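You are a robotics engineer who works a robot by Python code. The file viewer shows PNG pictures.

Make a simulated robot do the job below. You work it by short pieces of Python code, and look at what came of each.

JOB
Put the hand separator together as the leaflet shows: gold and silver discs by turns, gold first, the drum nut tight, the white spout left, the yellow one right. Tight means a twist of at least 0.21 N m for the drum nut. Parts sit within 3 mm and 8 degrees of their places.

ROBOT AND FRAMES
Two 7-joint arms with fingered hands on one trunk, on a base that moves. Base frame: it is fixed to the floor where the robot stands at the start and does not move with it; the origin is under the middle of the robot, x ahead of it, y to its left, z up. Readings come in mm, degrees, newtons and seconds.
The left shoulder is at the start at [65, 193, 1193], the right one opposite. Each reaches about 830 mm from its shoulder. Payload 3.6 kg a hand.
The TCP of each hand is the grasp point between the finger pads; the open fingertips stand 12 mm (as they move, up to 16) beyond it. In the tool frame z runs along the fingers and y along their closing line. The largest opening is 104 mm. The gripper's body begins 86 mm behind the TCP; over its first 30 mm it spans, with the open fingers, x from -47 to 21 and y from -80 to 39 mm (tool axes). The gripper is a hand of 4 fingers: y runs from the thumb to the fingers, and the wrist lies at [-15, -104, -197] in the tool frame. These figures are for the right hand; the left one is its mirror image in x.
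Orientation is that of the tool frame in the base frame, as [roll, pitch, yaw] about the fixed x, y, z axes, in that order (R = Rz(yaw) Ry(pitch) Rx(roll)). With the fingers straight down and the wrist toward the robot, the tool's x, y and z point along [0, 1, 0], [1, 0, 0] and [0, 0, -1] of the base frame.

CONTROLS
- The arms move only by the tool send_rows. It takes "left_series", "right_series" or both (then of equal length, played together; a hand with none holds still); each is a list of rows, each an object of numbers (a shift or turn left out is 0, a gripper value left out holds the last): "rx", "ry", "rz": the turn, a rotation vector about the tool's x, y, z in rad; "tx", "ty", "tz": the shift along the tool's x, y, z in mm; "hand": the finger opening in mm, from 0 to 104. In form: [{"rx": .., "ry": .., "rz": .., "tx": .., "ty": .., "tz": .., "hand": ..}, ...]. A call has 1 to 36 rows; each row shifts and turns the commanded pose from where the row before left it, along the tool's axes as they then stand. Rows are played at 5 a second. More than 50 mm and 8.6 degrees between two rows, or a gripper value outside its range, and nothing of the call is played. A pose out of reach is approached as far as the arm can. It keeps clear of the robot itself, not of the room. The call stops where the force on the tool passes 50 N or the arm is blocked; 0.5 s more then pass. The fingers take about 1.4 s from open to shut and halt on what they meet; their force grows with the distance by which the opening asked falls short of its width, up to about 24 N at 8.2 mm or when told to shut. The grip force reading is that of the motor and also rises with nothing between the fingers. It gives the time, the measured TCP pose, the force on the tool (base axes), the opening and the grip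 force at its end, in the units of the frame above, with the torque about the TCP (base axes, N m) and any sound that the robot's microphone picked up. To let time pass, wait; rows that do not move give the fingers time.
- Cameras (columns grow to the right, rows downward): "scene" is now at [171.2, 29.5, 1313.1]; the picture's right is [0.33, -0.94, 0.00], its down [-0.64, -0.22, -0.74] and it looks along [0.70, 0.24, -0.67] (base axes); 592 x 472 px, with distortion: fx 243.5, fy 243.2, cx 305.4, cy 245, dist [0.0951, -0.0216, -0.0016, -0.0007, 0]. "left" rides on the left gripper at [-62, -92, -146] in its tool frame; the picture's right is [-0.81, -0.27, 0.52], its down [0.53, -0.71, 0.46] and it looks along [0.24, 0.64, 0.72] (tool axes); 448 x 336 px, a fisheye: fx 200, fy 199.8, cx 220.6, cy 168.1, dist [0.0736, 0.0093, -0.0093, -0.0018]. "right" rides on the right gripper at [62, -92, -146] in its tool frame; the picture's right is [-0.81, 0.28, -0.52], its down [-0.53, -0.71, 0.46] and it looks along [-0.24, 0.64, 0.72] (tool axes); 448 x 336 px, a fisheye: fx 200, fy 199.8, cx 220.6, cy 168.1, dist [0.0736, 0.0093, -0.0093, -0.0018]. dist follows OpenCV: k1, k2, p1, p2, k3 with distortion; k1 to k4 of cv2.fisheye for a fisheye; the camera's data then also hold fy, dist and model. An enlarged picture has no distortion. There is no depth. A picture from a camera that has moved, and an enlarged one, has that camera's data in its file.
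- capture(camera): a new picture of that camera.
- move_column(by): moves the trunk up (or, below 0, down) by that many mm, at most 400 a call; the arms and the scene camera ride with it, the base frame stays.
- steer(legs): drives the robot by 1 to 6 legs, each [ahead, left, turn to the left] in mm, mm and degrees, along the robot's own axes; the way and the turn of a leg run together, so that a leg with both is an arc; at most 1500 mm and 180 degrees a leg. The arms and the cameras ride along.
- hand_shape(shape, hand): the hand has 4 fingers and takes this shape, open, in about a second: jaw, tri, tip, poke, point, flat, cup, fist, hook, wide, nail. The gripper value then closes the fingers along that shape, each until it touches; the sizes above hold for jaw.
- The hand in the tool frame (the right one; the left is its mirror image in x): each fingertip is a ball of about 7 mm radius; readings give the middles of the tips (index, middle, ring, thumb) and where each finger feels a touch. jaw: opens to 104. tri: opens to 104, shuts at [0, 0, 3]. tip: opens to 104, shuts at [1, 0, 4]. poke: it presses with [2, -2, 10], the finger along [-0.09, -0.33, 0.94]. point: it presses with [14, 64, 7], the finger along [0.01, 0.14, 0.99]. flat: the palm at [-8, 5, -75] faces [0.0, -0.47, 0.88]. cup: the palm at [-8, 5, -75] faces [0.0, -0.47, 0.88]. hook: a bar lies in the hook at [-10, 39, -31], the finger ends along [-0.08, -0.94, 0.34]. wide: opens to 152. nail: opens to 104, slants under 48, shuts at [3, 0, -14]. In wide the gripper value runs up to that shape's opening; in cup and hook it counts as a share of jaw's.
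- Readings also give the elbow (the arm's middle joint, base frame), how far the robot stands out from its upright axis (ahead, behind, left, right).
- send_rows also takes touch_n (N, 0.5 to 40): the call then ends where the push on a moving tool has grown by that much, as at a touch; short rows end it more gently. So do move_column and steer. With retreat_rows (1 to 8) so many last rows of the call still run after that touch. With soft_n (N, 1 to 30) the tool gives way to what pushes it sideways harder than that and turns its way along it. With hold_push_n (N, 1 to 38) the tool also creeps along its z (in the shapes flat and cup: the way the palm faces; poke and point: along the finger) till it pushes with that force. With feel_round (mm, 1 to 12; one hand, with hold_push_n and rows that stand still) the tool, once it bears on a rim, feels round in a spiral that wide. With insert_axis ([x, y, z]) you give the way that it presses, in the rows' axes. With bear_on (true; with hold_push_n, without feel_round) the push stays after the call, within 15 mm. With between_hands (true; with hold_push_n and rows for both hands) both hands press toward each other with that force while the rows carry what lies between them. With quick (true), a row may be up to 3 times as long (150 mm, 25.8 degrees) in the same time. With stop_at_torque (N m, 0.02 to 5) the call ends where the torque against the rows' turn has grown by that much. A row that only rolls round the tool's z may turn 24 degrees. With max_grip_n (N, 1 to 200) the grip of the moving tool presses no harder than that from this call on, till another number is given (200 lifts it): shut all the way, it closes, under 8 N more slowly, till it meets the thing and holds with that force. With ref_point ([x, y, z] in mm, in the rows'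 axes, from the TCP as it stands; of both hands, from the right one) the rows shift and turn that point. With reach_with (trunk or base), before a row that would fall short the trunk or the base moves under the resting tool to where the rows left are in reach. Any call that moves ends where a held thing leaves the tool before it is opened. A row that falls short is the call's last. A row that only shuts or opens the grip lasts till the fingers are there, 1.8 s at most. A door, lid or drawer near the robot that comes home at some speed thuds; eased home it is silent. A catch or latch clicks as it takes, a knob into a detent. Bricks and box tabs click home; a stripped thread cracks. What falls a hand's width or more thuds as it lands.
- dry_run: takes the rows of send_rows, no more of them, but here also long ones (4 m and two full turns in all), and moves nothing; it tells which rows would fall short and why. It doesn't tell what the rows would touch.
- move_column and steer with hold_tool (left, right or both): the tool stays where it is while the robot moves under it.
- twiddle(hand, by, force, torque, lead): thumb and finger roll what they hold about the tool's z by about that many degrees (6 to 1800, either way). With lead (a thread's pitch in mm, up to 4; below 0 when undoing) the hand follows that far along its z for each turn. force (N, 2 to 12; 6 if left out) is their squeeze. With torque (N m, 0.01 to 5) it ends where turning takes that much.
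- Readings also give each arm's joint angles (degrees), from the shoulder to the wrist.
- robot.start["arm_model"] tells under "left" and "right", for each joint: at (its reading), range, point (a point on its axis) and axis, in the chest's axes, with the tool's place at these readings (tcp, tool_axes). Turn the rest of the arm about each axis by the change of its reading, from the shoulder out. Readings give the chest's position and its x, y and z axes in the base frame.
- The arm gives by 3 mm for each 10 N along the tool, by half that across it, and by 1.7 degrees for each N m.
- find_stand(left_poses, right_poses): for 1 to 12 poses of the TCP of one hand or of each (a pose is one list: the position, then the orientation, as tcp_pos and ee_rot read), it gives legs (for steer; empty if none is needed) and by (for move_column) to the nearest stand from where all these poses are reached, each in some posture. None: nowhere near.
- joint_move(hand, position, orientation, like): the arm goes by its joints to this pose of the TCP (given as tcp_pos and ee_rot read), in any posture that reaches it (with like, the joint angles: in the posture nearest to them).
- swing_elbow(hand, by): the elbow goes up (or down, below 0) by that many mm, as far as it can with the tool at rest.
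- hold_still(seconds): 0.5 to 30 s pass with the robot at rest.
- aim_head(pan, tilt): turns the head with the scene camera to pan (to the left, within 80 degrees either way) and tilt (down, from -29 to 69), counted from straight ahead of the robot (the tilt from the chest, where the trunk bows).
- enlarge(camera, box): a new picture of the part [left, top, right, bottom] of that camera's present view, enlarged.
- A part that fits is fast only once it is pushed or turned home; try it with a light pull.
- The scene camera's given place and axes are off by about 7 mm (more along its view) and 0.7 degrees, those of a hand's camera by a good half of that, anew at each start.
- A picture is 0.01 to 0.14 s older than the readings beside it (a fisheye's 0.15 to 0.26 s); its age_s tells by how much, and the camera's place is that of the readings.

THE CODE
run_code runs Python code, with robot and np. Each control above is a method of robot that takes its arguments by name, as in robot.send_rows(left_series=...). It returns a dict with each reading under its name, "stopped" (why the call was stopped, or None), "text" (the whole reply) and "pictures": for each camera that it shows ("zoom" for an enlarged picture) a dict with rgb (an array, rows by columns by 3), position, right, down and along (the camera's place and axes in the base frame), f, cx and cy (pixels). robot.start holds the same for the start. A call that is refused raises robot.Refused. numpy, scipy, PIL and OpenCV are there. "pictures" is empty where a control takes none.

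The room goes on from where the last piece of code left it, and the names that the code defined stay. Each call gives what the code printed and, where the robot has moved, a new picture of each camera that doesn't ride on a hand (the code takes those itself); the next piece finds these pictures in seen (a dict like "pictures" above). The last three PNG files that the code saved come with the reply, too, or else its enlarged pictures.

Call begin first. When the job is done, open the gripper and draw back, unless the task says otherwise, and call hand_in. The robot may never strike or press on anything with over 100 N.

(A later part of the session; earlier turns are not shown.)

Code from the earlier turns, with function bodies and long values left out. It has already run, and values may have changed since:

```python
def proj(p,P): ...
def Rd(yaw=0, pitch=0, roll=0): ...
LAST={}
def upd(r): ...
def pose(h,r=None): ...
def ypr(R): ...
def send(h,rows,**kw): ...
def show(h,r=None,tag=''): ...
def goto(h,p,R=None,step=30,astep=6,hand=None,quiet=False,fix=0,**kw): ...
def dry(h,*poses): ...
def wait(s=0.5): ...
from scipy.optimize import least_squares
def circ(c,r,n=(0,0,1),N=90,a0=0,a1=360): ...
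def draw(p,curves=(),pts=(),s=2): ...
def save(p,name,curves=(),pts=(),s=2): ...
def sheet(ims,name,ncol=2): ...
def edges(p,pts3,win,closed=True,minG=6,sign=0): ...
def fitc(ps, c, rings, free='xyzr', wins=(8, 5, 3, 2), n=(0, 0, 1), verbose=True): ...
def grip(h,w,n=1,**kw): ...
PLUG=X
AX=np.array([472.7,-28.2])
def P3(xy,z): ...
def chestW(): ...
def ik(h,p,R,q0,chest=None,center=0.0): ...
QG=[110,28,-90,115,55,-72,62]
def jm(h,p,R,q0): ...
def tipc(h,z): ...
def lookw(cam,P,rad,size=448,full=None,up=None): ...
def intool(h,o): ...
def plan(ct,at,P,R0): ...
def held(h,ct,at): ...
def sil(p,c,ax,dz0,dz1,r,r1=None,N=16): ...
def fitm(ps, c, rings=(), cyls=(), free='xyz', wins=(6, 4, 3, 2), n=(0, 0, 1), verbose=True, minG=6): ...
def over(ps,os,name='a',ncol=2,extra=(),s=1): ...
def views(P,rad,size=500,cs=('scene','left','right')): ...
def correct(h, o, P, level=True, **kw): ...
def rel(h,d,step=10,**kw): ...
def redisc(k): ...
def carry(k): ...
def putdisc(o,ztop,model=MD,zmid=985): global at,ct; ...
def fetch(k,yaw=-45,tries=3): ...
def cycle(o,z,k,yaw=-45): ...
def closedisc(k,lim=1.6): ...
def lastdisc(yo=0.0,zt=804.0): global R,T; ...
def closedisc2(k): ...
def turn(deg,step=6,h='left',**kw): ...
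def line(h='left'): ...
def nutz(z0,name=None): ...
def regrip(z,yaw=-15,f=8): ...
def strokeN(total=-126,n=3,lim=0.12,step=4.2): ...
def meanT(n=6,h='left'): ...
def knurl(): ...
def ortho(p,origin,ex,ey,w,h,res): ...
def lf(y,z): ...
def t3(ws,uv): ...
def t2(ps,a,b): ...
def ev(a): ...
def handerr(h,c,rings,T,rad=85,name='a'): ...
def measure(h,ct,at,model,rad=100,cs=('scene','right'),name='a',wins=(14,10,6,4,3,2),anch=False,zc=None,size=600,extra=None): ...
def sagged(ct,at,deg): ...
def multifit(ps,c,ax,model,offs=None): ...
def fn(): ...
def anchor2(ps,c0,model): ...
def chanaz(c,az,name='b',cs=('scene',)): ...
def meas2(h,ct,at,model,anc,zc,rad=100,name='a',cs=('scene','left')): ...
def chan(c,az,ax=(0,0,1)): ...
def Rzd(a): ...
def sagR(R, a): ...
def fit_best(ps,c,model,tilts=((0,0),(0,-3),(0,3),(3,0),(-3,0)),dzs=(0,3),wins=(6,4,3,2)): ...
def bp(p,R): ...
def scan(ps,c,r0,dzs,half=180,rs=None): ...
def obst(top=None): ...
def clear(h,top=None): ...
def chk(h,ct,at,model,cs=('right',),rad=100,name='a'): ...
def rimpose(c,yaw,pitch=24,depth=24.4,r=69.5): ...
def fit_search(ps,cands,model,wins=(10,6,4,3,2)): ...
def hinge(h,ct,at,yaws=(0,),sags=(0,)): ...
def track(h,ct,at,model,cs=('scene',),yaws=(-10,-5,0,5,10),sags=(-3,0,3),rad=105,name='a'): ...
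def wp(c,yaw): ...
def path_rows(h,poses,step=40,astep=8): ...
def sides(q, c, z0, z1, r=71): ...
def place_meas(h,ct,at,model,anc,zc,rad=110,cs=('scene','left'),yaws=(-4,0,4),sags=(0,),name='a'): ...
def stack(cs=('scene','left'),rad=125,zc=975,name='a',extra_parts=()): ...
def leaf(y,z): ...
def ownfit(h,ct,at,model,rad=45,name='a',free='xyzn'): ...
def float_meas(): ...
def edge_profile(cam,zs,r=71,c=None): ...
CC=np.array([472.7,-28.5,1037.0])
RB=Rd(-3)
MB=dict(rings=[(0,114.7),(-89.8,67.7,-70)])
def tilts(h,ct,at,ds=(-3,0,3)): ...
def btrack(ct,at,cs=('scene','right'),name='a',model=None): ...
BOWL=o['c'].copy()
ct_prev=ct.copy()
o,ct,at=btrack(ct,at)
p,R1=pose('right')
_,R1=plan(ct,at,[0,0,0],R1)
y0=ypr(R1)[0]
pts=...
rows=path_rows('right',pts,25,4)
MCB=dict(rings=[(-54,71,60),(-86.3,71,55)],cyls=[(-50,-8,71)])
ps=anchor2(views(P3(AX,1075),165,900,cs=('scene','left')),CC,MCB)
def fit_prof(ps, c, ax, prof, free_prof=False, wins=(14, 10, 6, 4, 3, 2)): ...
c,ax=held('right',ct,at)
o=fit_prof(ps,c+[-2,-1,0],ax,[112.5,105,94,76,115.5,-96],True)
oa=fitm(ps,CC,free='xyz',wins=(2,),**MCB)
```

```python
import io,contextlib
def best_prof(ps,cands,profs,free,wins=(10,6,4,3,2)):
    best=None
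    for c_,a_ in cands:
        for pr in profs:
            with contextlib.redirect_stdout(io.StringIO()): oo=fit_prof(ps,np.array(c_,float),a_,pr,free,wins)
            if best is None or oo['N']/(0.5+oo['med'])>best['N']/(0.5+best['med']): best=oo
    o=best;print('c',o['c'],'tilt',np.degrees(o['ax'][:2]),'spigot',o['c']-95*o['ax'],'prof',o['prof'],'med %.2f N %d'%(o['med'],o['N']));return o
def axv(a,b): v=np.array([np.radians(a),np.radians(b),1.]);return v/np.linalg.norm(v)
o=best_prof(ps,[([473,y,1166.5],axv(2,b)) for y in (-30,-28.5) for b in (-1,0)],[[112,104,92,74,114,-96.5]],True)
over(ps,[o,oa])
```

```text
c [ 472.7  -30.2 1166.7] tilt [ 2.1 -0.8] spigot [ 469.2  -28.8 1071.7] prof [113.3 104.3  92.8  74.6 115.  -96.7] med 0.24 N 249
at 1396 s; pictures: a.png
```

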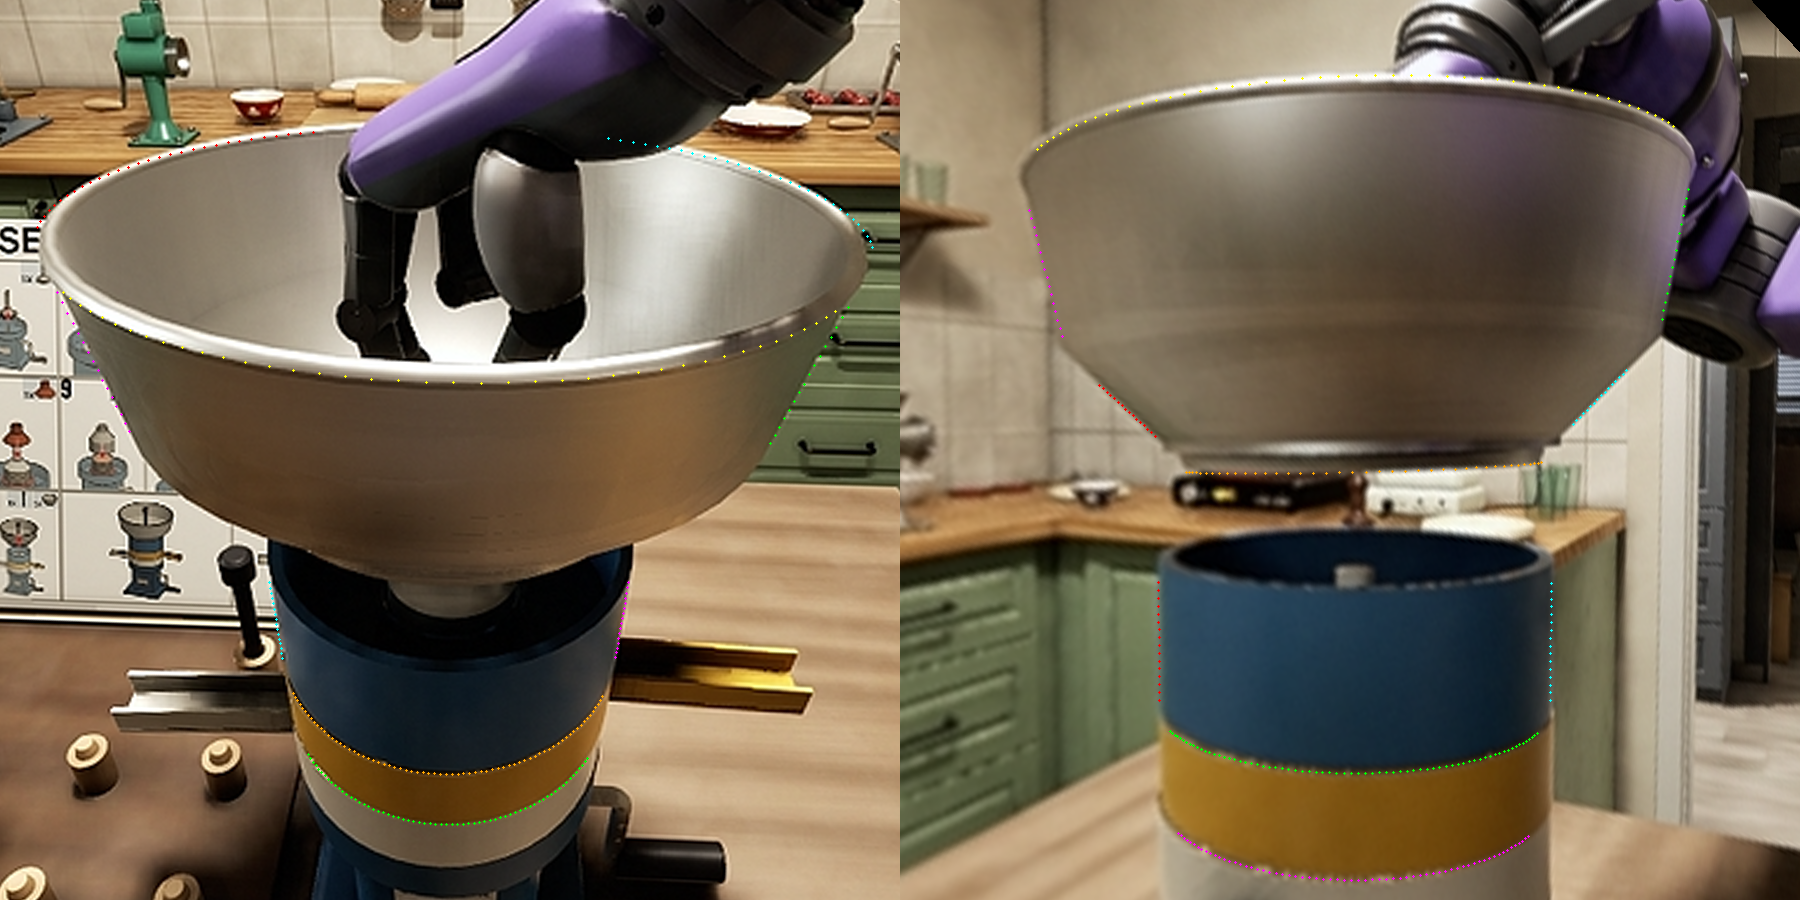

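```python
PROF=o['prof'].copy();ct,at=intool('right',o)
correct('right',o,[472.5,-28.5,1141],step=6,touch_n=3);wait(0.5)
def bowl_meas(name='a'):
    ps=anchor2(views(P3(AX,1060),165,900,cs=('scene','left')),CC,MCB)
    o=best_prof(ps,tilts('right',ct,at,(-1,1))+[held('right',ct,at)],[PROF],False,wins=(8,6,4,3,2));over(ps,[o],name);o['ps']=ps;return o
o=bowl_meas();print(intool('right',o))
```

```text
[right] t=1397.4 p=[ 471.7  -27.8 1067.2] ypr=[55.1  1.9  0.6] F=[ 0.1  0.2 -1.7] T=[-0.01, 0.01, 0.01] gap=10.5 gf=21.0 stop=None
    > right_touch: [[5.6, 8.4, 3.8], [-6.2, 8.5, 3.2], -, [-1.7, -9.8, 4.0]]
    > right joints allow a turn about the tool's z of: [170.0, -170.0]
    > stops so far: 1
anchor [([-0.0, 0.7, -0.0], 156), ([-1.6, -0.7, -0.4], 170)]
c [ 472.9  -28.2 1141.4] tilt [0.  0.1] spigot [ 472.9  -28.3 1046.4] prof [113.3 104.3  92.8  74.6 115.  -96.7] med 0.25 N 224
(array([ -0.2,   2.8, -74.4]), array([ 0.,  0., -1.]))
at 1398 s; pictures: scene, a.png
```

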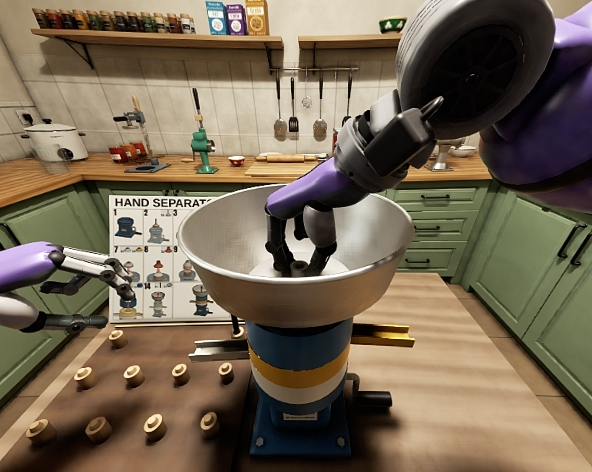

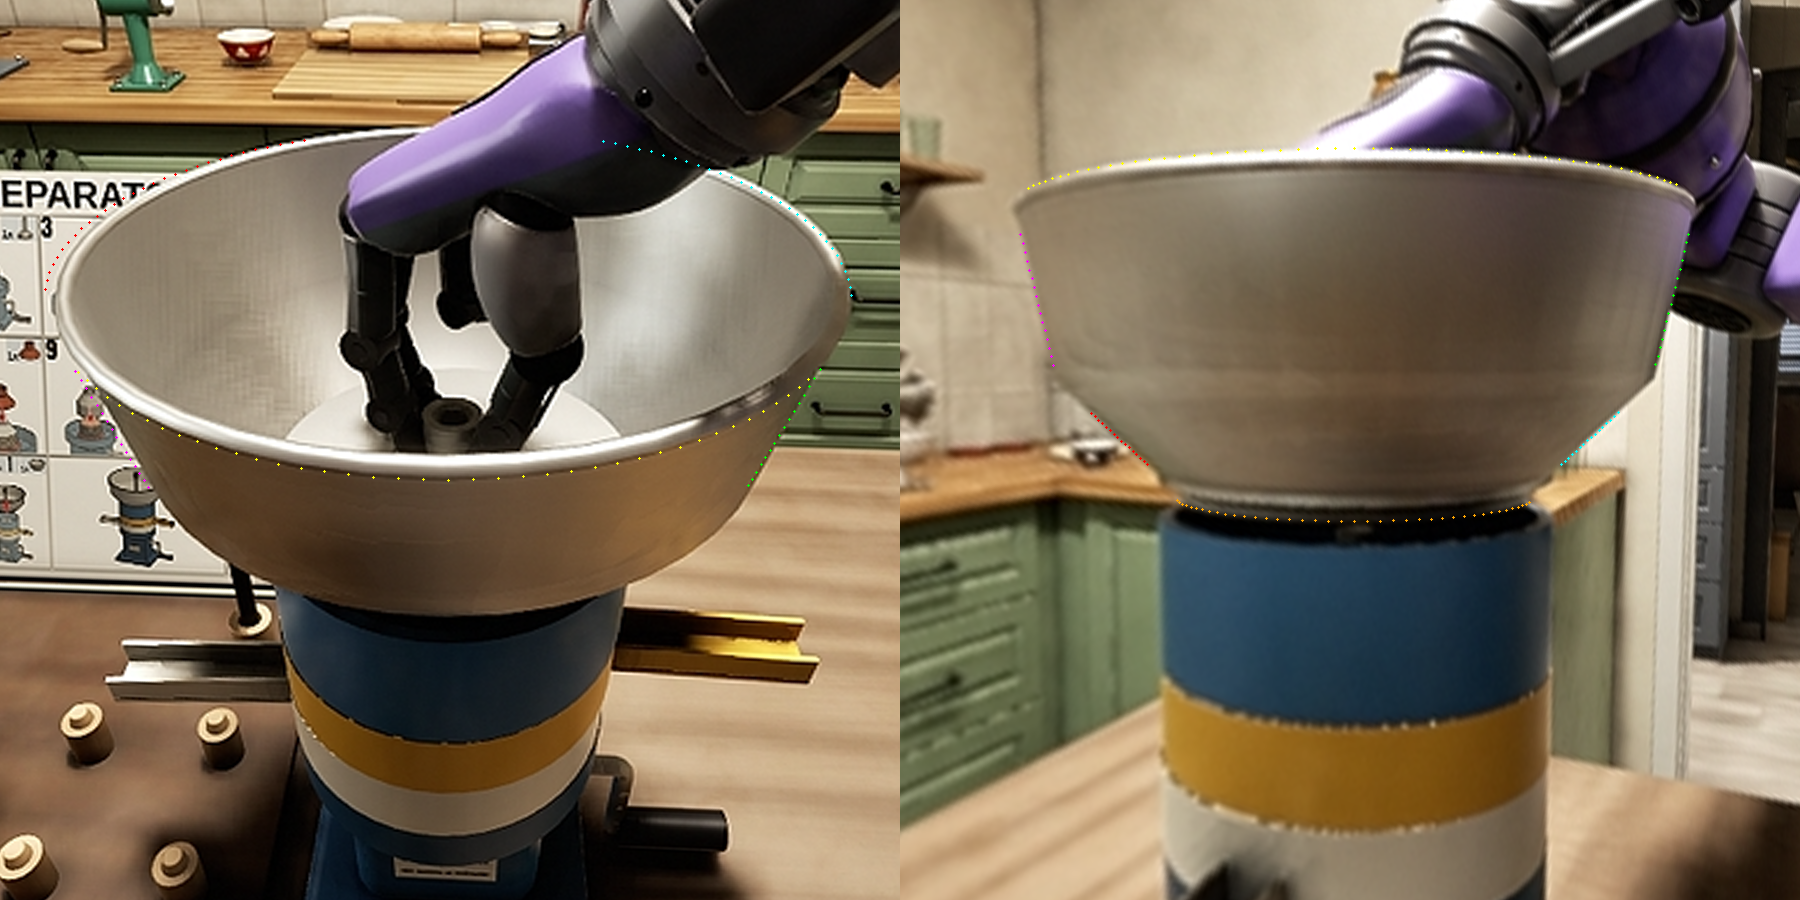

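```python
ct,at=intool('right',o)
rel('right',[-0.1,0.4,-14.5],step=2.5,touch_n=3);wait(0.5);show('right')
PROF=np.array([112.8,103.8,92.8,74.6,114.3,-96.7])
o=bowl_meas();print(intool('right',o))
q=lookw('left',P3(AX,1037),85,900);save(q,'b',s=1)
```

```text
[right] t=1399.6 p=[ 472.8  -27.3 1053.9] ypr=[55.1  1.9  0.6] F=[-0.1  0.6  0.4] T=[-0.05, 0.02, -0.03] gap=11.2 gf=21.2 stop=None
    > right_touch: [[6.4, 8.0, 3.3], [-7.7, 9.4, 4.1], -, [-1.0, -11.0, 3.1]]
    > right joints allow a turn about the tool's z of: [180.0, -180.0]
    > stops so far: 1
[right] t=1400.1 p=[ 472.8  -27.3 1053.9] ypr=[55.1  1.8  0.6] F=[-0.6  0.2 -0.4] T=[0.01, 0.08, -0.02] gap=11.2 gf=20.6 stop=None
    > left_mean force: [0.07, 0.18, -0.29]
    > right_mean force: [-0.22, -0.06, -0.16]
    > right_touch: [[5.8, 7.9, 4.4], [-7.4, 9.4, 4.6], -, [-1.2, -11.1, 3.1]]
    > stops so far: 1
anchor [([0.1, 0.8, 0.1], 143), ([-1.4, -0.6, -0.7], 168)]
c [ 473.8  -29.4 1128.1] tilt [-0.1  0.1] spigot [ 474.   -29.5 1033.1] prof [112.8 103.8  92.8  74.6 114.3 -96.7] med 0.37 N 210
(array([ -1.2,   1.2, -74.2]), array([ 0.,  0., -1.]))
at 1400 s; pictures: scene, a.png, b.png
```

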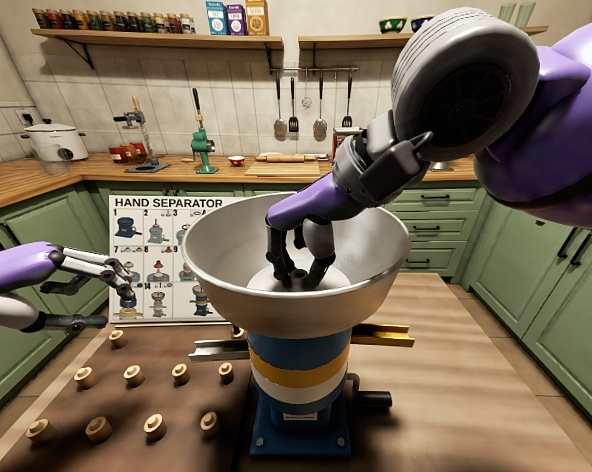

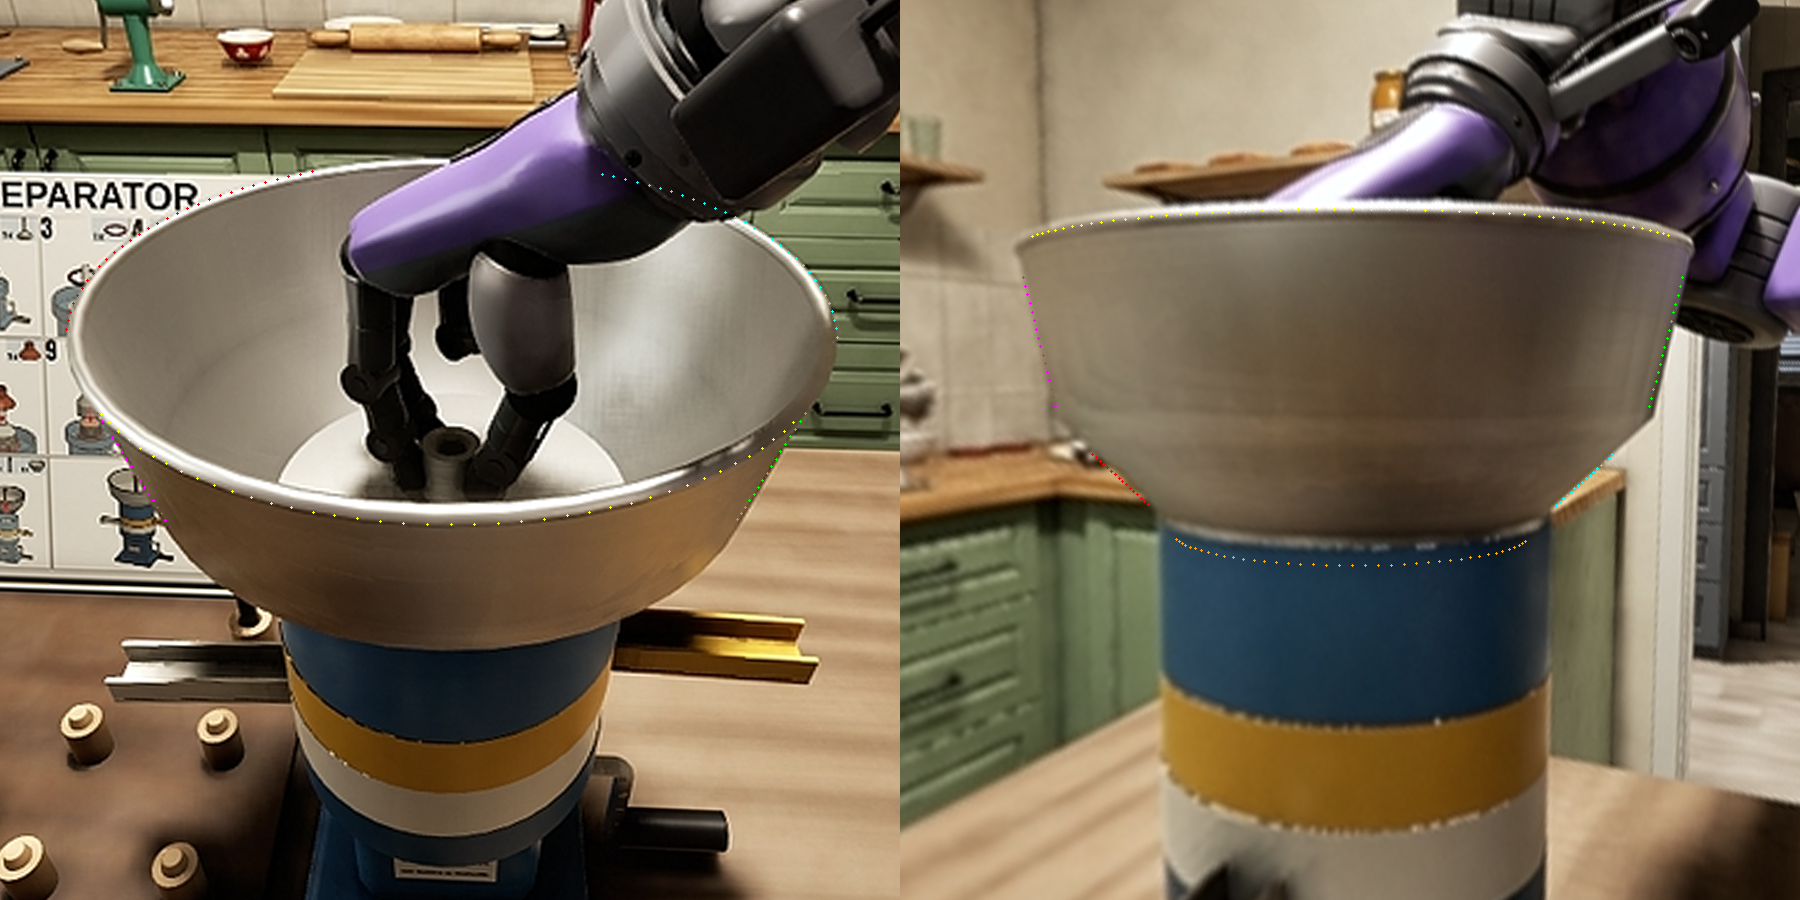

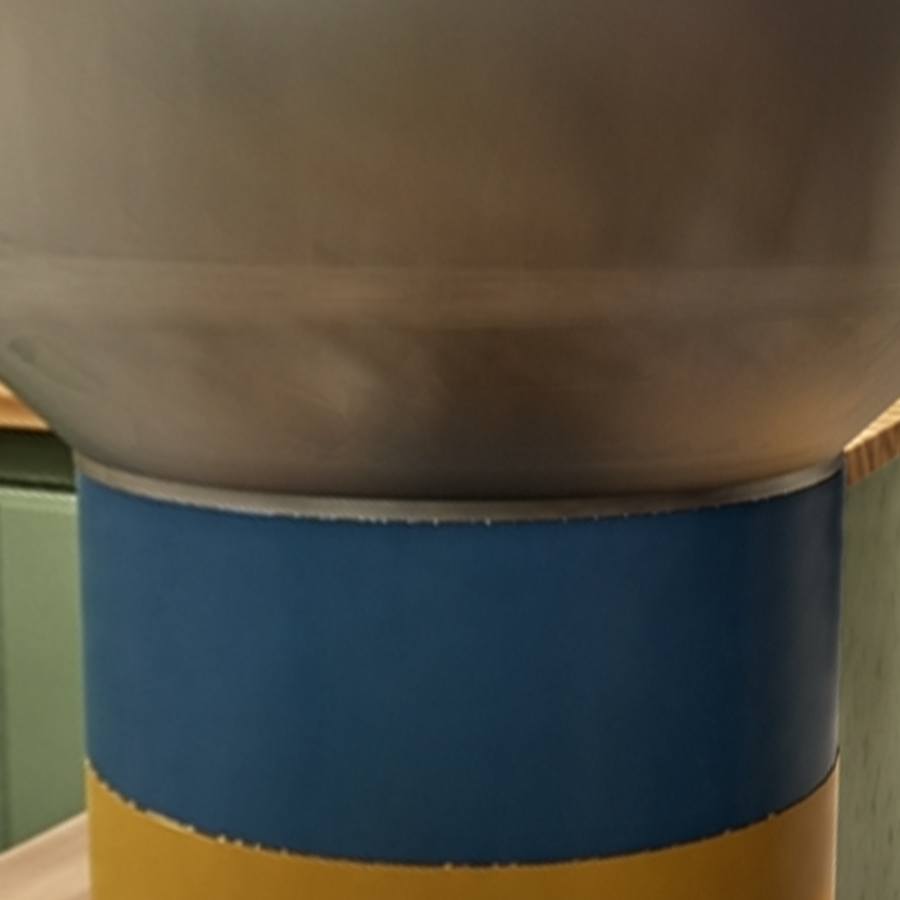

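```python
for f_ in (14,8,4): grip('right',0,n=1,max_grip_n=f_)
grip('right',26,n=1);grip('right',38,n=1);show('right')
rel('right',[0,0,30],step=6,touch_n=3);rel('right',[0,0,85],step=15)
goto('right',[480,-260,1170],Rd(50))
r=upd(robot.move_column(by=110,hold_tool='both'));print(chestW()[0],LAST['trunk travel left (down, up)'])
upd(robot.aim_head(pan=5,tilt=45));wait(0.5)
BC=np.array([473.2,-29,1128.0])
ps=anchor2(views(P3(AX,1060),170,640,cs=('scene','left','right')),CC,MCB)
sheet([draw(q,[circ(BC,114.7),circ(BC-[0,0,67.6],10.9),circ(BC-[0,0,89.8],67.7)],s=1) for q in ps],'a',3)
pp=[lookw('scene',PLUG-[0,0,55],75,700),lookw('left',PLUG-[0,0,55],75,700)];sheet([draw(q,s=1) for q in pp],'b')
```

```text
[right] t=1405.8 p=[ 472.9  -27.8 1052.9] ypr=[55.1  1.9  0.6] F=[-0.1  0.5  0.3] T=[0.0, 0.01, 0.0] gap=36.8 gf=0.1 stop=None
    > left_mean force: [-0.1, 0.0, 0.11]
    > right_mean force: [0.21, -0.09, 0.36]
    > right_touch: [-, -, -, [4.2, -31.8, 11.5]]
    > right joints allow a turn about the tool's z of: [180.0, -180.0]
    > stops so far: 1
[right] t=1407.4 p=[ 472.9  -27.2 1083.8] ypr=[55.1  1.9  0.6] F=[ 0.1  0.4 -0.1] T=[-0.03, -0.01, -0.01] gap=36.9 gf=0.1 stop=None
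    > right joints allow a turn about the tool's z of: [170.0, -170.0]
    > stops so far: 1
[right] t=1409.0 p=[ 473.5  -27.3 1168.5] ypr=[55.3  1.8  0.6] F=[-0.2  0.1  1.2] T=[-0.04, 0.04, -0.04] gap=36.9 gf=0.1 stop=None
    > right joints allow a turn about the tool's z of: [110.0, -100.0]
    > stops so far: 1
[right] t=1411.1 p=[ 481.8 -259.6 1169.9] ypr=[50.4  0.3 -0.1] F=[0.1 0.2 0.4] T=[-0.02, -0.01, -0.03] gap=36.9 gf=0.1 stop=None
    > right joints allow a turn about the tool's z of: [100.0, -80.0]
    > stops so far: 1
[  64.4  -39.9 1234.5] [-457.0, 79.0]
anchor [([0.4, 0.8, 0.4], 141), ([-1.8, -0.8, -0.5], 168), ([-0.5, 0.2, -0.0], 126)]
at 1415 s; pictures: scene, a.png, b.png
```

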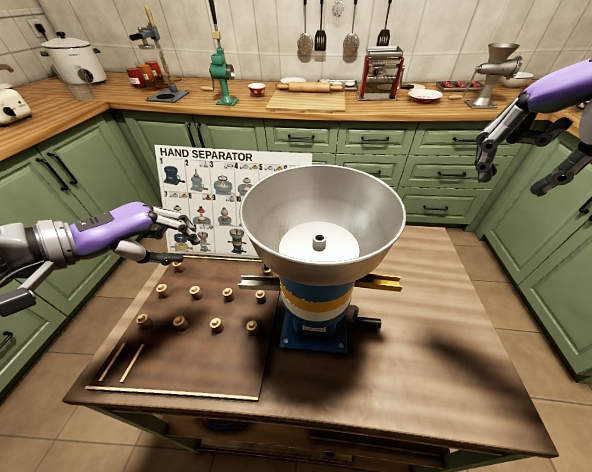

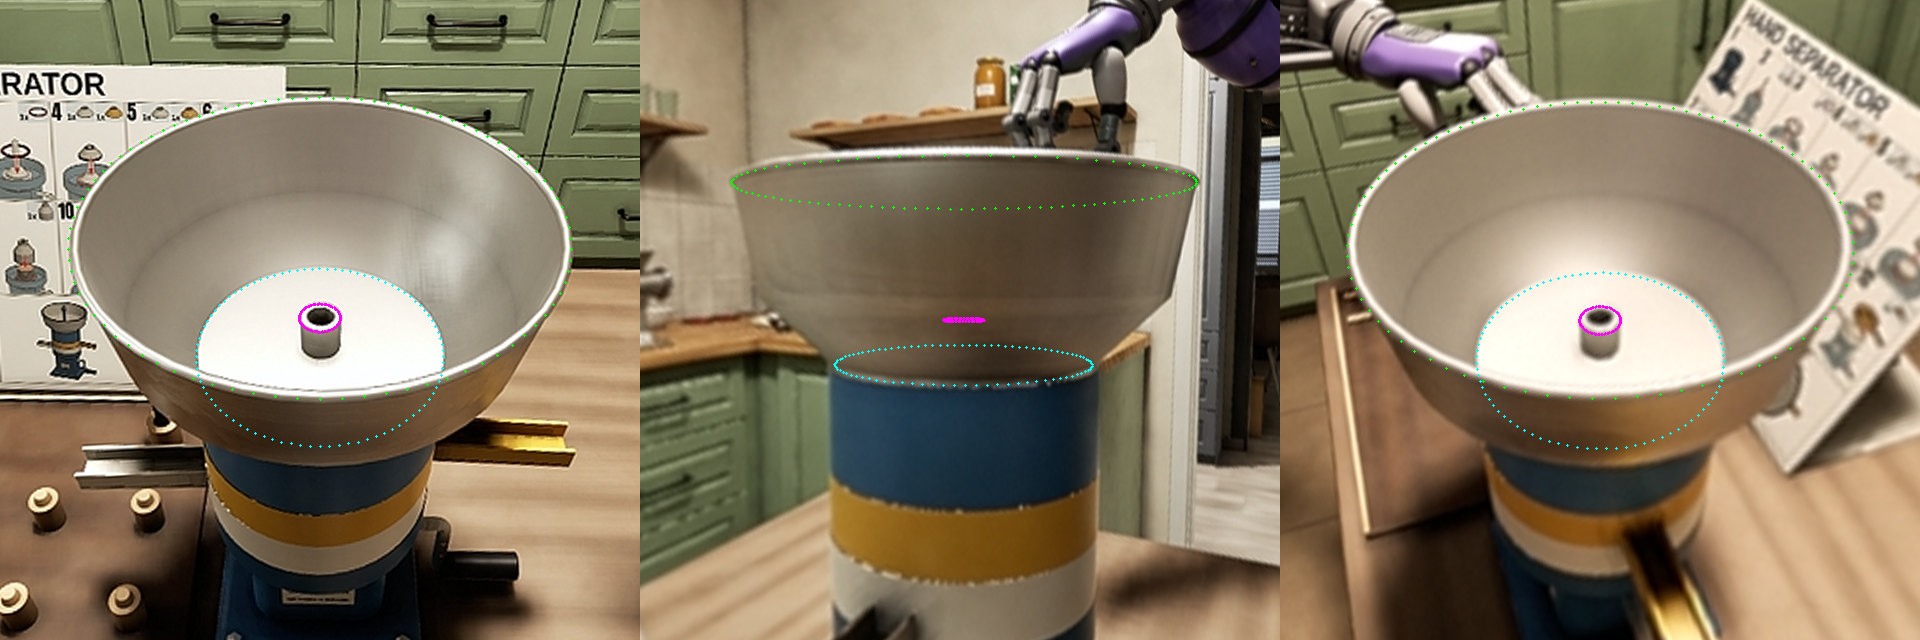

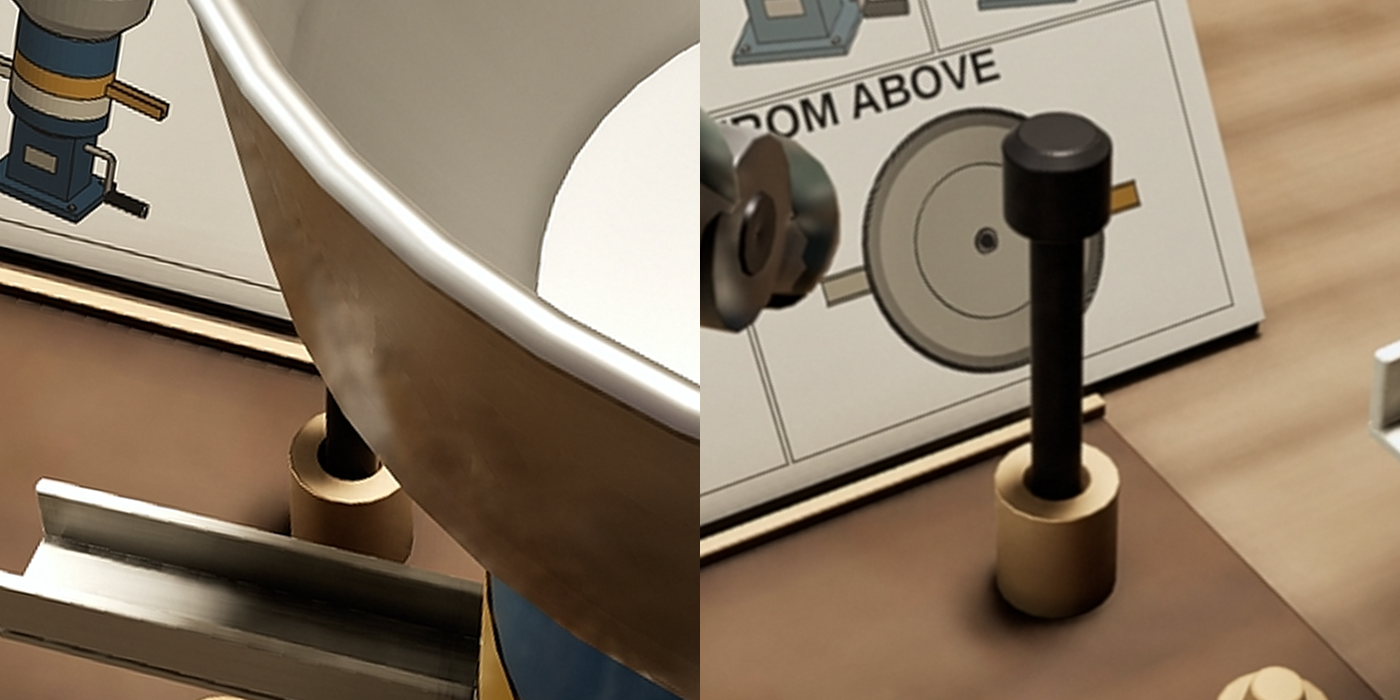

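```python
RP=Rd(-75);TP=P3(PLUG,898.5)
print(dry('left',(TP+[0,20,90],RP),(TP,RP),(TP+[0,0,60],RP),(TP+[0,30,350],RP),(P3(AX,1255),Rd(-55)),(P3(AX,1145),Rd(-55))))
grip('left',42,max_grip_n=10)
goto('left',[560,190,1000],Rd(-60,15,0));goto('left',TP+[0,0,45],RP);wait(0.5)
clear('left',(1128,116))
p2=[pp[1],lookw('left',PLUG-[0,0,45],75,700)]
MP=dict(rings=[(-2,10.5,-80),(-20,10.5,70)],cyls=[(-18,-4,10.5),(-80,-28,5.3)])
o=fitm(p2,PLUG,free='xyzn',wins=(12,8,6,4,3,2),**MP)
oh=fitc(p2,[600.9,110.1,818.1],[(0,13),(0,6.5)],free='xyzr',wins=(8,6,4,3))
over(p2,[o],extra=oh['curves'])
```

```text
every row is in reach
left fingertips at the last pose, as now bent (base frame): [[724.0, 333.0, 1141.0], [736.0, 344.0, 1141.0], [729.0, 375.0, 1201.0], [701.0, 368.0, 1142.0]]
[left] t=1418.0 p=[ 561.6  189.7 1001.2] ypr=[-60.1  15.1   0. ] F=[ 0.5 -0.1 -0.1] T=[0.0, 0.03, -0.02] gap=41.0 gf=0.0 stop=None
    > left joints allow a turn about the tool's z of: [110.0, -50.0]
    > stops so far: 1
[left] t=1419.4 p=[600.4 112.  941.4] ypr=[-75.    0.1  -0. ] F=[-0.4  0.4 -0.2] T=[-0.03, 0.02, 0.01] gap=41.6 gf=0.0 stop=None
    > left joints allow a turn about the tool's z of: [20.0, -30.0]
    > stops so far: 1
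elbow [ 344.  327. 1248.] wrist [ 588.  217. 1138.] forearm dist 155 cam dist 110 [-52.9, 141.8, 54.1, 76.0, 145.0, -43.9, -66.6]
c [598.4 111.9 906. ] tilt [-5.4  4.9] med 0.34 N 111
c [598.9 111.8 819.8] r [13.8  7.8] dz [0. 0.] tilt [0. 0.] med 0.33 N 144
at 1420 s; pictures: scene, a.png
```

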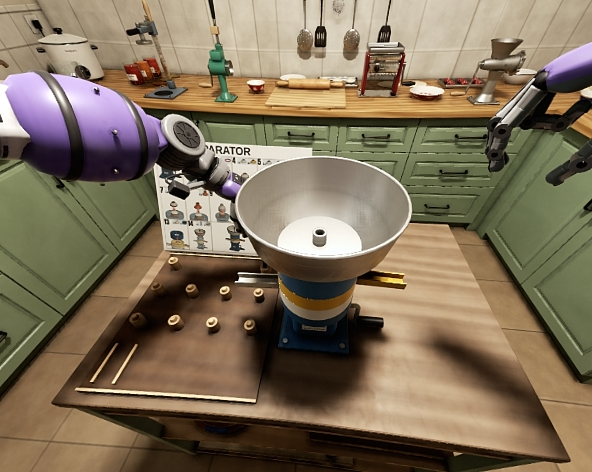

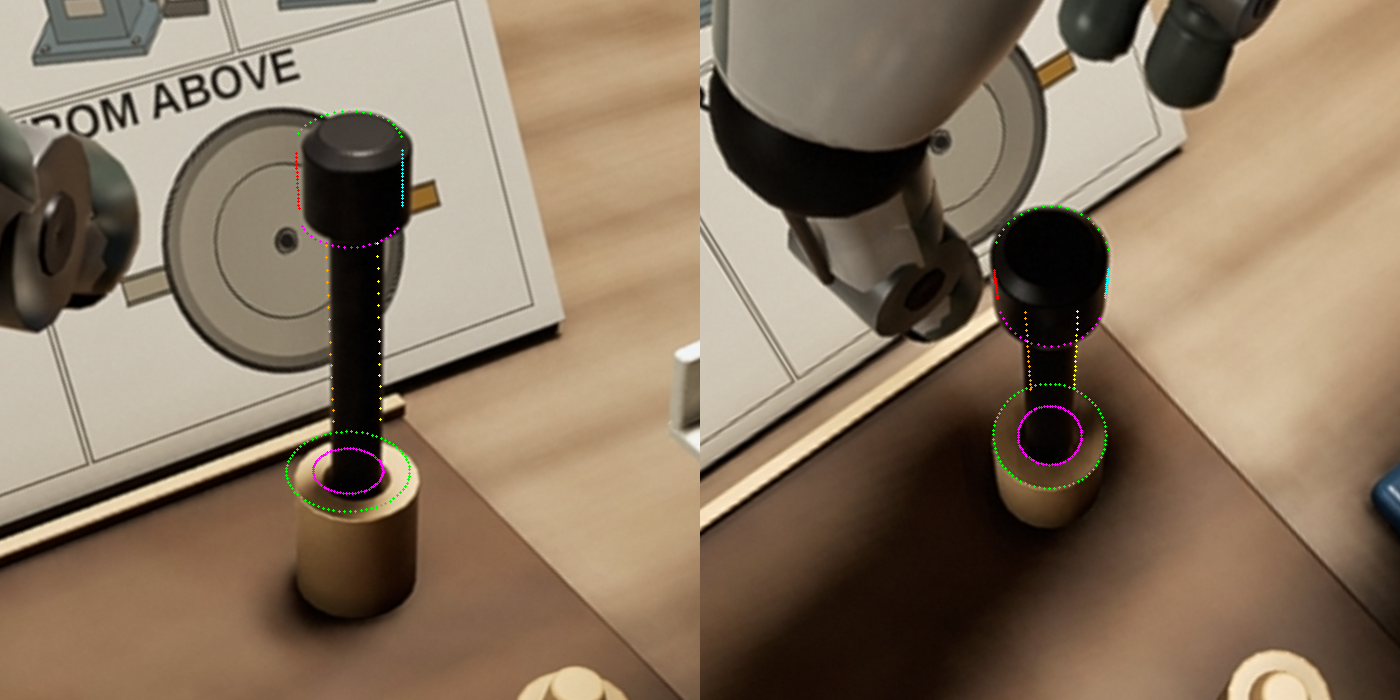

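```python
o=fitm(p2[1],PLUG,free='xy',wins=(8,6,4,3,2),**MP)
goto('left',[560,200,1010],Rd(-65))
goto('left',[450,330,1100],Rd(-45))
jm('left',[450,330,1100],Rd(-45),QG)
print(dry('left',([560,200,1010],Rd(-65)),(TP+[0,0,45],RP),(TP,RP),(TP+[0,0,60],RP),(TP+[0,30,350],RP),(P3(AX,1255),Rd(-55)),(P3(AX,1145),Rd(-55))))
for P_,y in ((TP,-75),(TP,-65),(TP+[0,30,350],-70),(P3(AX,1255),-55),(P3(AX,1145),-55)):
    q,e,mg,el=ik('left',P_,Rd(y),LAST['left_joint angles'],center=1);print(y,np.round(q),round(e,1),round(mg),np.round(el))
```

```text
c [599.3 111.4 906.5] tilt [0. 0.] med 0.50 N 96
[left] t=1421.1 p=[ 558.3  198.  1010.3] ypr=[-65.2   0.2  -0.2] F=[ 0.  -0.6  0.1] T=[-0.01, 0.01, 0.02] gap=41.6 gf=0.1 stop=None
    > left joints allow a turn about the tool's z of: [70.0, -30.0]
    > stops so far: 1
[left] t=1422.8 p=[ 449.7  330.1 1101.1] ypr=[-44.7   0.2   0.1] F=[-0.6 -0.5  0.4] T=[-0.03, 0.0, 0.0] gap=41.6 gf=0.1 stop=None
    > left joints allow a turn about the tool's z of: [150.0, -200.0]
    > stops so far: 1
ik [107.  90. -70. 106. 112. -71. -29.] 9.966819757599317e-14 37.875328537599216 [ 110.4  466.  1227.9]
[left] t=1426.5 p=[ 449.4  329.4 1099.6] ypr=[-44.7  -0.1   0.1] F=[-0.   0.4 -0.6] T=[0.01, -0.01, 0.0] gap=41.6 gf=0.0 stop=None
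    > stops so far: 1
[-6.0, 89.8, 41.9, 106.5, 111.1, -70.2, -29.2]
every row is in reach
left fingertips at the last pose, as now bent (base frame): [[728.0, 327.0, 1142.0], [740.0, 338.0, 1142.0], [728.0, 375.0, 1202.0], [694.0, 374.0, 1143.0]]
-75 [-64. 144.  56.  70. 146. -41. -72.] 0.0 2 [ 351.  316. 1227.]
-65 [-62. 143.  53.  76. 141. -32. -58.] 0.0 4 [ 345.  326. 1237.]
-70 [-37. 143.  76.  60. 136. -81. -46.] 0.0 4 [ 315.  321. 1356.]
-55 [-23. 144.  75. 103. 121. -58.  11.] 0.0 3 [ 280.  313. 1412.]
-55 [-32. 142.  70. 115. 104. -46.  21.] 0.0 5 [ 302.  326. 1370.]
at 1427 s; pictures: scene
```

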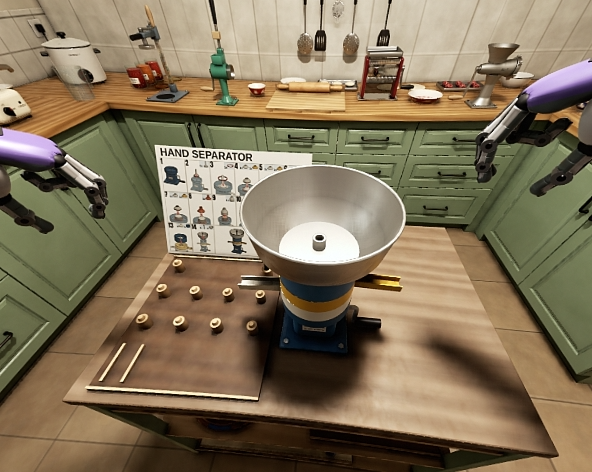

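```python
goto('left',[480,330,1240],Rd(-35))
q,e,mg,el=ik('left',np.array([560,270,1240.]),Rd(-30),QG,center=1);print(np.round(q),e,mg,el)
jm('left',[560,270,1240],Rd(-30),QG)
for P_,y in ((TP,-75),(TP,-65),(TP+[0,30,350],-70),(P3(AX,1255),-55),(P3(AX,1145),-55)):
    q,e,mg,el=ik('left',P_,Rd(y),LAST['left_joint angles'],center=1);print(y,np.round(q),round(e,1),round(mg),np.round(el))
```

```text
[left] t=1428.1 p=[ 480.9  329.9 1241.3] ypr=[-35.4  -0.1  -0.2] F=[-0.5 -0.2 -0.6] T=[0.02, 0.04, 0.0] gap=41.6 gf=0.0 stop=None
    > left joints allow a turn about the tool's z of: [70.0, -160.0]
    > stops so far: 1
[131.  62. -76.  85.  99. -84.  -4.] 2.842852378976373e-13 31.37803661578205 [ 243.   416.9 1287.8]
ik [131.  62. -76.  85.  99. -84.  -4.] 2.842852378976373e-13 31.37803661578205 [ 243.   416.9 1287.8]
[left] t=1432.5 p=[ 558.9  269.9 1241.9] ypr=[-30.   -0.    0.3] F=[ 0.1 -0.2  0.4] T=[0.0, 0.02, 0.0] gap=41.6 gf=0.1 stop=None
    > stops so far: 1
[-1.6, 127.1, 38.9, 83.4, 130.9, -63.3, -14.9]
-75 [-60. 142.  58.  74. 141. -42. -67.] 0.0 5 [ 350.  327. 1215.]
-65 [-57. 140.  55.  80. 136. -33. -53.] 0.0 7 [ 343.  336. 1225.]
-70 [-33. 144.  77.  58. 135. -83. -45.] 0.0 3 [ 319.  316. 1342.]
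-55 [-18. 145.  75. 101. 124. -60.  10.] 0.0 2 [ 277.  310. 1401.]
-55 [-25. 142.  69. 115. 109. -47.  19.] 0.0 5 [ 297.  325. 1365.]
at 1433 s; pictures: scene
```

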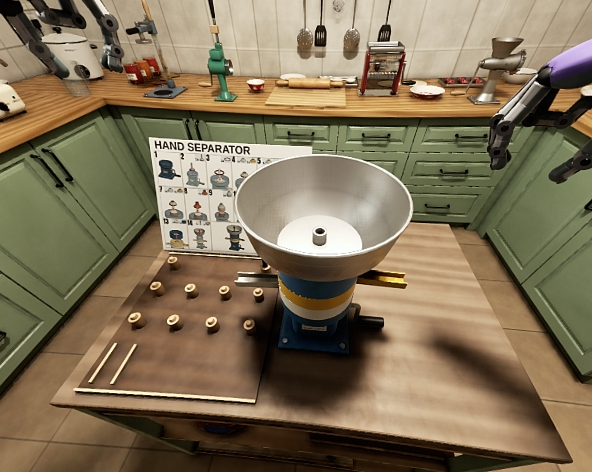

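```python
print([l for l in LAST['text'].split('\n') if not l.startswith(('left_','right_'))])
PLUG=np.array([599.8,111.0,906.5]);TP=P3(PLUG,898.5);RP=Rd(-70)
print(dry('left',([560,220,1060],Rd(-60)),(TP+[0,0,45],RP),(TP,RP),(TP+[0,0,60],RP),(TP+[0,30,120],RP),(TP+[-20,40,355],RP),(P3(AX,1255),Rd(-55)),(P3(AX,1140),Rd(-55)),(P3(AX,1220),Rd(-55))))
goto('left',[560,220,1060],Rd(-60));goto('left',TP+[0,0,40],RP);wait(0.5);clear('left',(1128,116))
q=lookw('left',PLUG-[0,0,25],60,700)
o=fitm(q,PLUG,free='xy',wins=(12,8,6,4,3,2),**MP);over([q],[o],extra=tipc('left',q))
```

```text
['clock: 1432.5', 'trunk travel left (down, up): [-455.0, 81.0]', 'robot x, y, heading: [275.6, 277.6, 9.1]', 'stands out: [596.0, 260.0, 505.0, 543.0]', 'chest position: [319.9, 281.0, 1213.5]', 'chest axes: [[0.8962, 0.139, -0.4212], [-0.1533, 0.9882, 0.0], [0.4162, 0.0646, 0.907]]', 'head pan, tilt: [4.9, 44.9]', 'stops so far: 1']
every row is in reach
left fingertips at the last pose, as now bent (base frame): [[730.0, 326.0, 1216.0], [743.0, 338.0, 1216.0], [730.0, 375.0, 1276.0], [697.0, 373.0, 1217.0]]
[left] t=1434.4 p=[ 560.2  219.3 1056.8] ypr=[-60.1  -0.1  -0.2] F=[-0.6 -0.4 -0.4] T=[-0.02, -0.01, 0.02] gap=41.6 gf=0.1 stop=None
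    > left joints allow a turn about the tool's z of: [70.0, -40.0]
    > stops so far: 1
[left] t=1436.0 p=[599.4 111.3 939.1] ypr=[-69.5   0.1  -0.1] F=[ 0.1 -0.   0.5] T=[0.02, 0.01, 0.02] gap=41.6 gf=0.1 stop=None
    > left joints allow a turn about the tool's z of: [20.0, -20.0]
    > stops so far: 1
elbow [ 344.  332. 1253.] wrist [ 577.  215. 1136.] forearm dist 149 cam dist 102 [-56.6, 141.3, 54.8, 77.1, 141.2, -39.1, -60.3]
c [599.1 110.4 906.5] tilt [0. 0.] med 0.56 N 97
at 1436 s; pictures: scene, a.png
```

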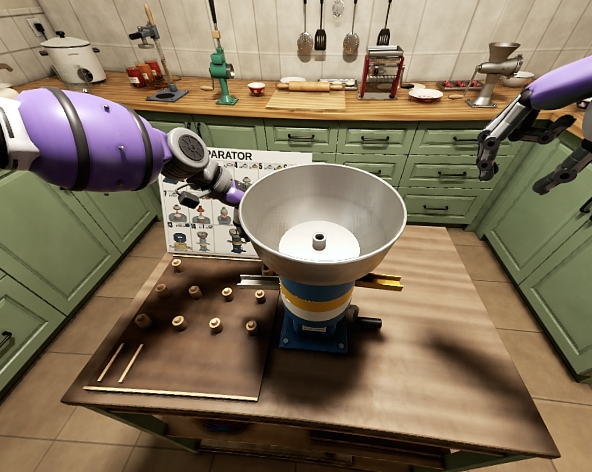

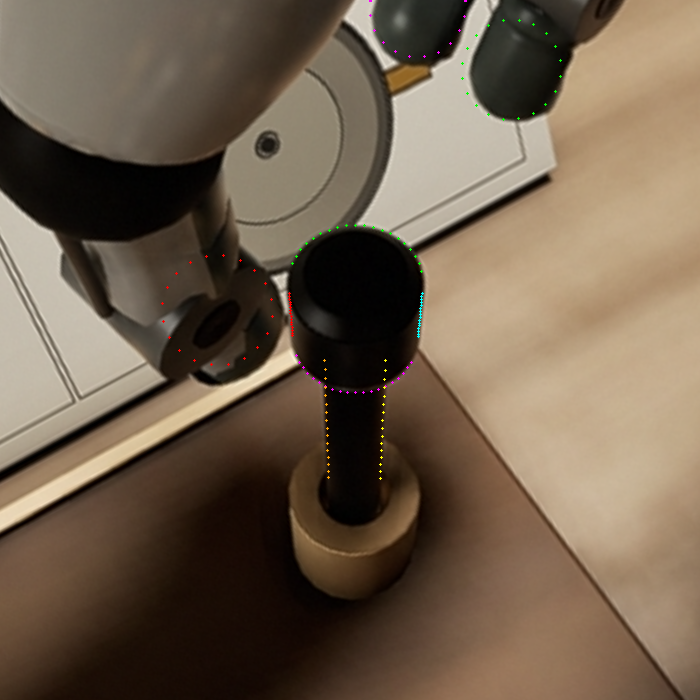

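```python
TP=np.array([599.1,110.4,898.5])
goto('left',TP,RP,step=5,touch_n=2)
p,R=pose('left');print('err',TP-p)
grip('left',30,n=0,max_grip_n=8);grip('left',0,n=2,max_grip_n=8);show('left');print(LAST['left_fingertips'])
rel('left',[0,0,6],step=3,touch_n=3);wait(0.5)
p,R=pose('left');q=lookw('left',p-[0,0,25],60,700)
o=fitm(q,p+[0,0,8],free='xy',wins=(12,8,6,4,3,2),**MP);over([q],[o],extra=tipc('left',q));show('left')
```

```text
[left] t=1438.7 p=[600.1 109.1 899.3] ypr=[-70.6   0.   -0.2] F=[ 0.9 -0.2  0.2] T=[0.0, 0.01, 0.0] gap=41.6 gf=0.0 stop=None
    > left joints allow a turn about the tool's z of: [10.0, -20.0]
    > stops so far: 1
err [-1.   1.3 -0.8]
[left] t=1441.7 p=[600.  109.4 899.2] ypr=[-70.6   0.   -0.2] F=[-1.   0.2  0.4] T=[0.01, -0.04, 0.01] gap=16.3 gf=5.0 stop=None
    > left_mean force: [-0.1, 0.04, -0.02]
    > left_touch: [[-5.8, 8.0, 4.2], [6.2, 9.1, 3.9], -, [-0.6, -10.9, 2.8]]
    > right_mean force: [0.05, -0.23, 0.07]
    > left joints allow a turn about the tool's z of: [10.0, -20.0]
    > stops so far: 1
[[-7.6, 13.4, 4.4], [8.0, 14.3, 3.6], [25.2, -6.9, -60.4], [-1.8, -17.2, 2.3]]
[left] t=1442.6 p=[599.  107.9 904.8] ypr=[-70.6   0.   -0.2] F=[-0.   0.6 -0.4] T=[0.01, 0.03, 0.02] gap=15.3 gf=6.9 stop=None
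    > left_touch: [[-5.2, 9.1, 4.2], [6.1, 9.1, 3.7], -, [-0.4, -10.8, 3.0]]
    > left joints allow a turn about the tool's z of: [10.0, -20.0]
    > stops so far: 1
c [598.5 107.5 913. ] tilt [0. 0.] med 0.64 N 25
[left] t=1443.1 p=[599.2 108.  905. ] ypr=[-70.6   0.   -0.2] F=[-0.6  0.1 -0.2] T=[0.0, 0.01, -0.02] gap=16.0 gf=8.1 stop=None
    > left_mean force: [0.11, 0.04, -0.17]
    > left_touch: [[-6.2, 8.7, 2.2], [7.0, 8.9, 3.8], -, [-1.8, -11.1, 2.9]]
    > right_mean force: [0.15, -0.17, 0.46]
    > stops so far: 1
at 1443 s; pictures: scene, a.png
```

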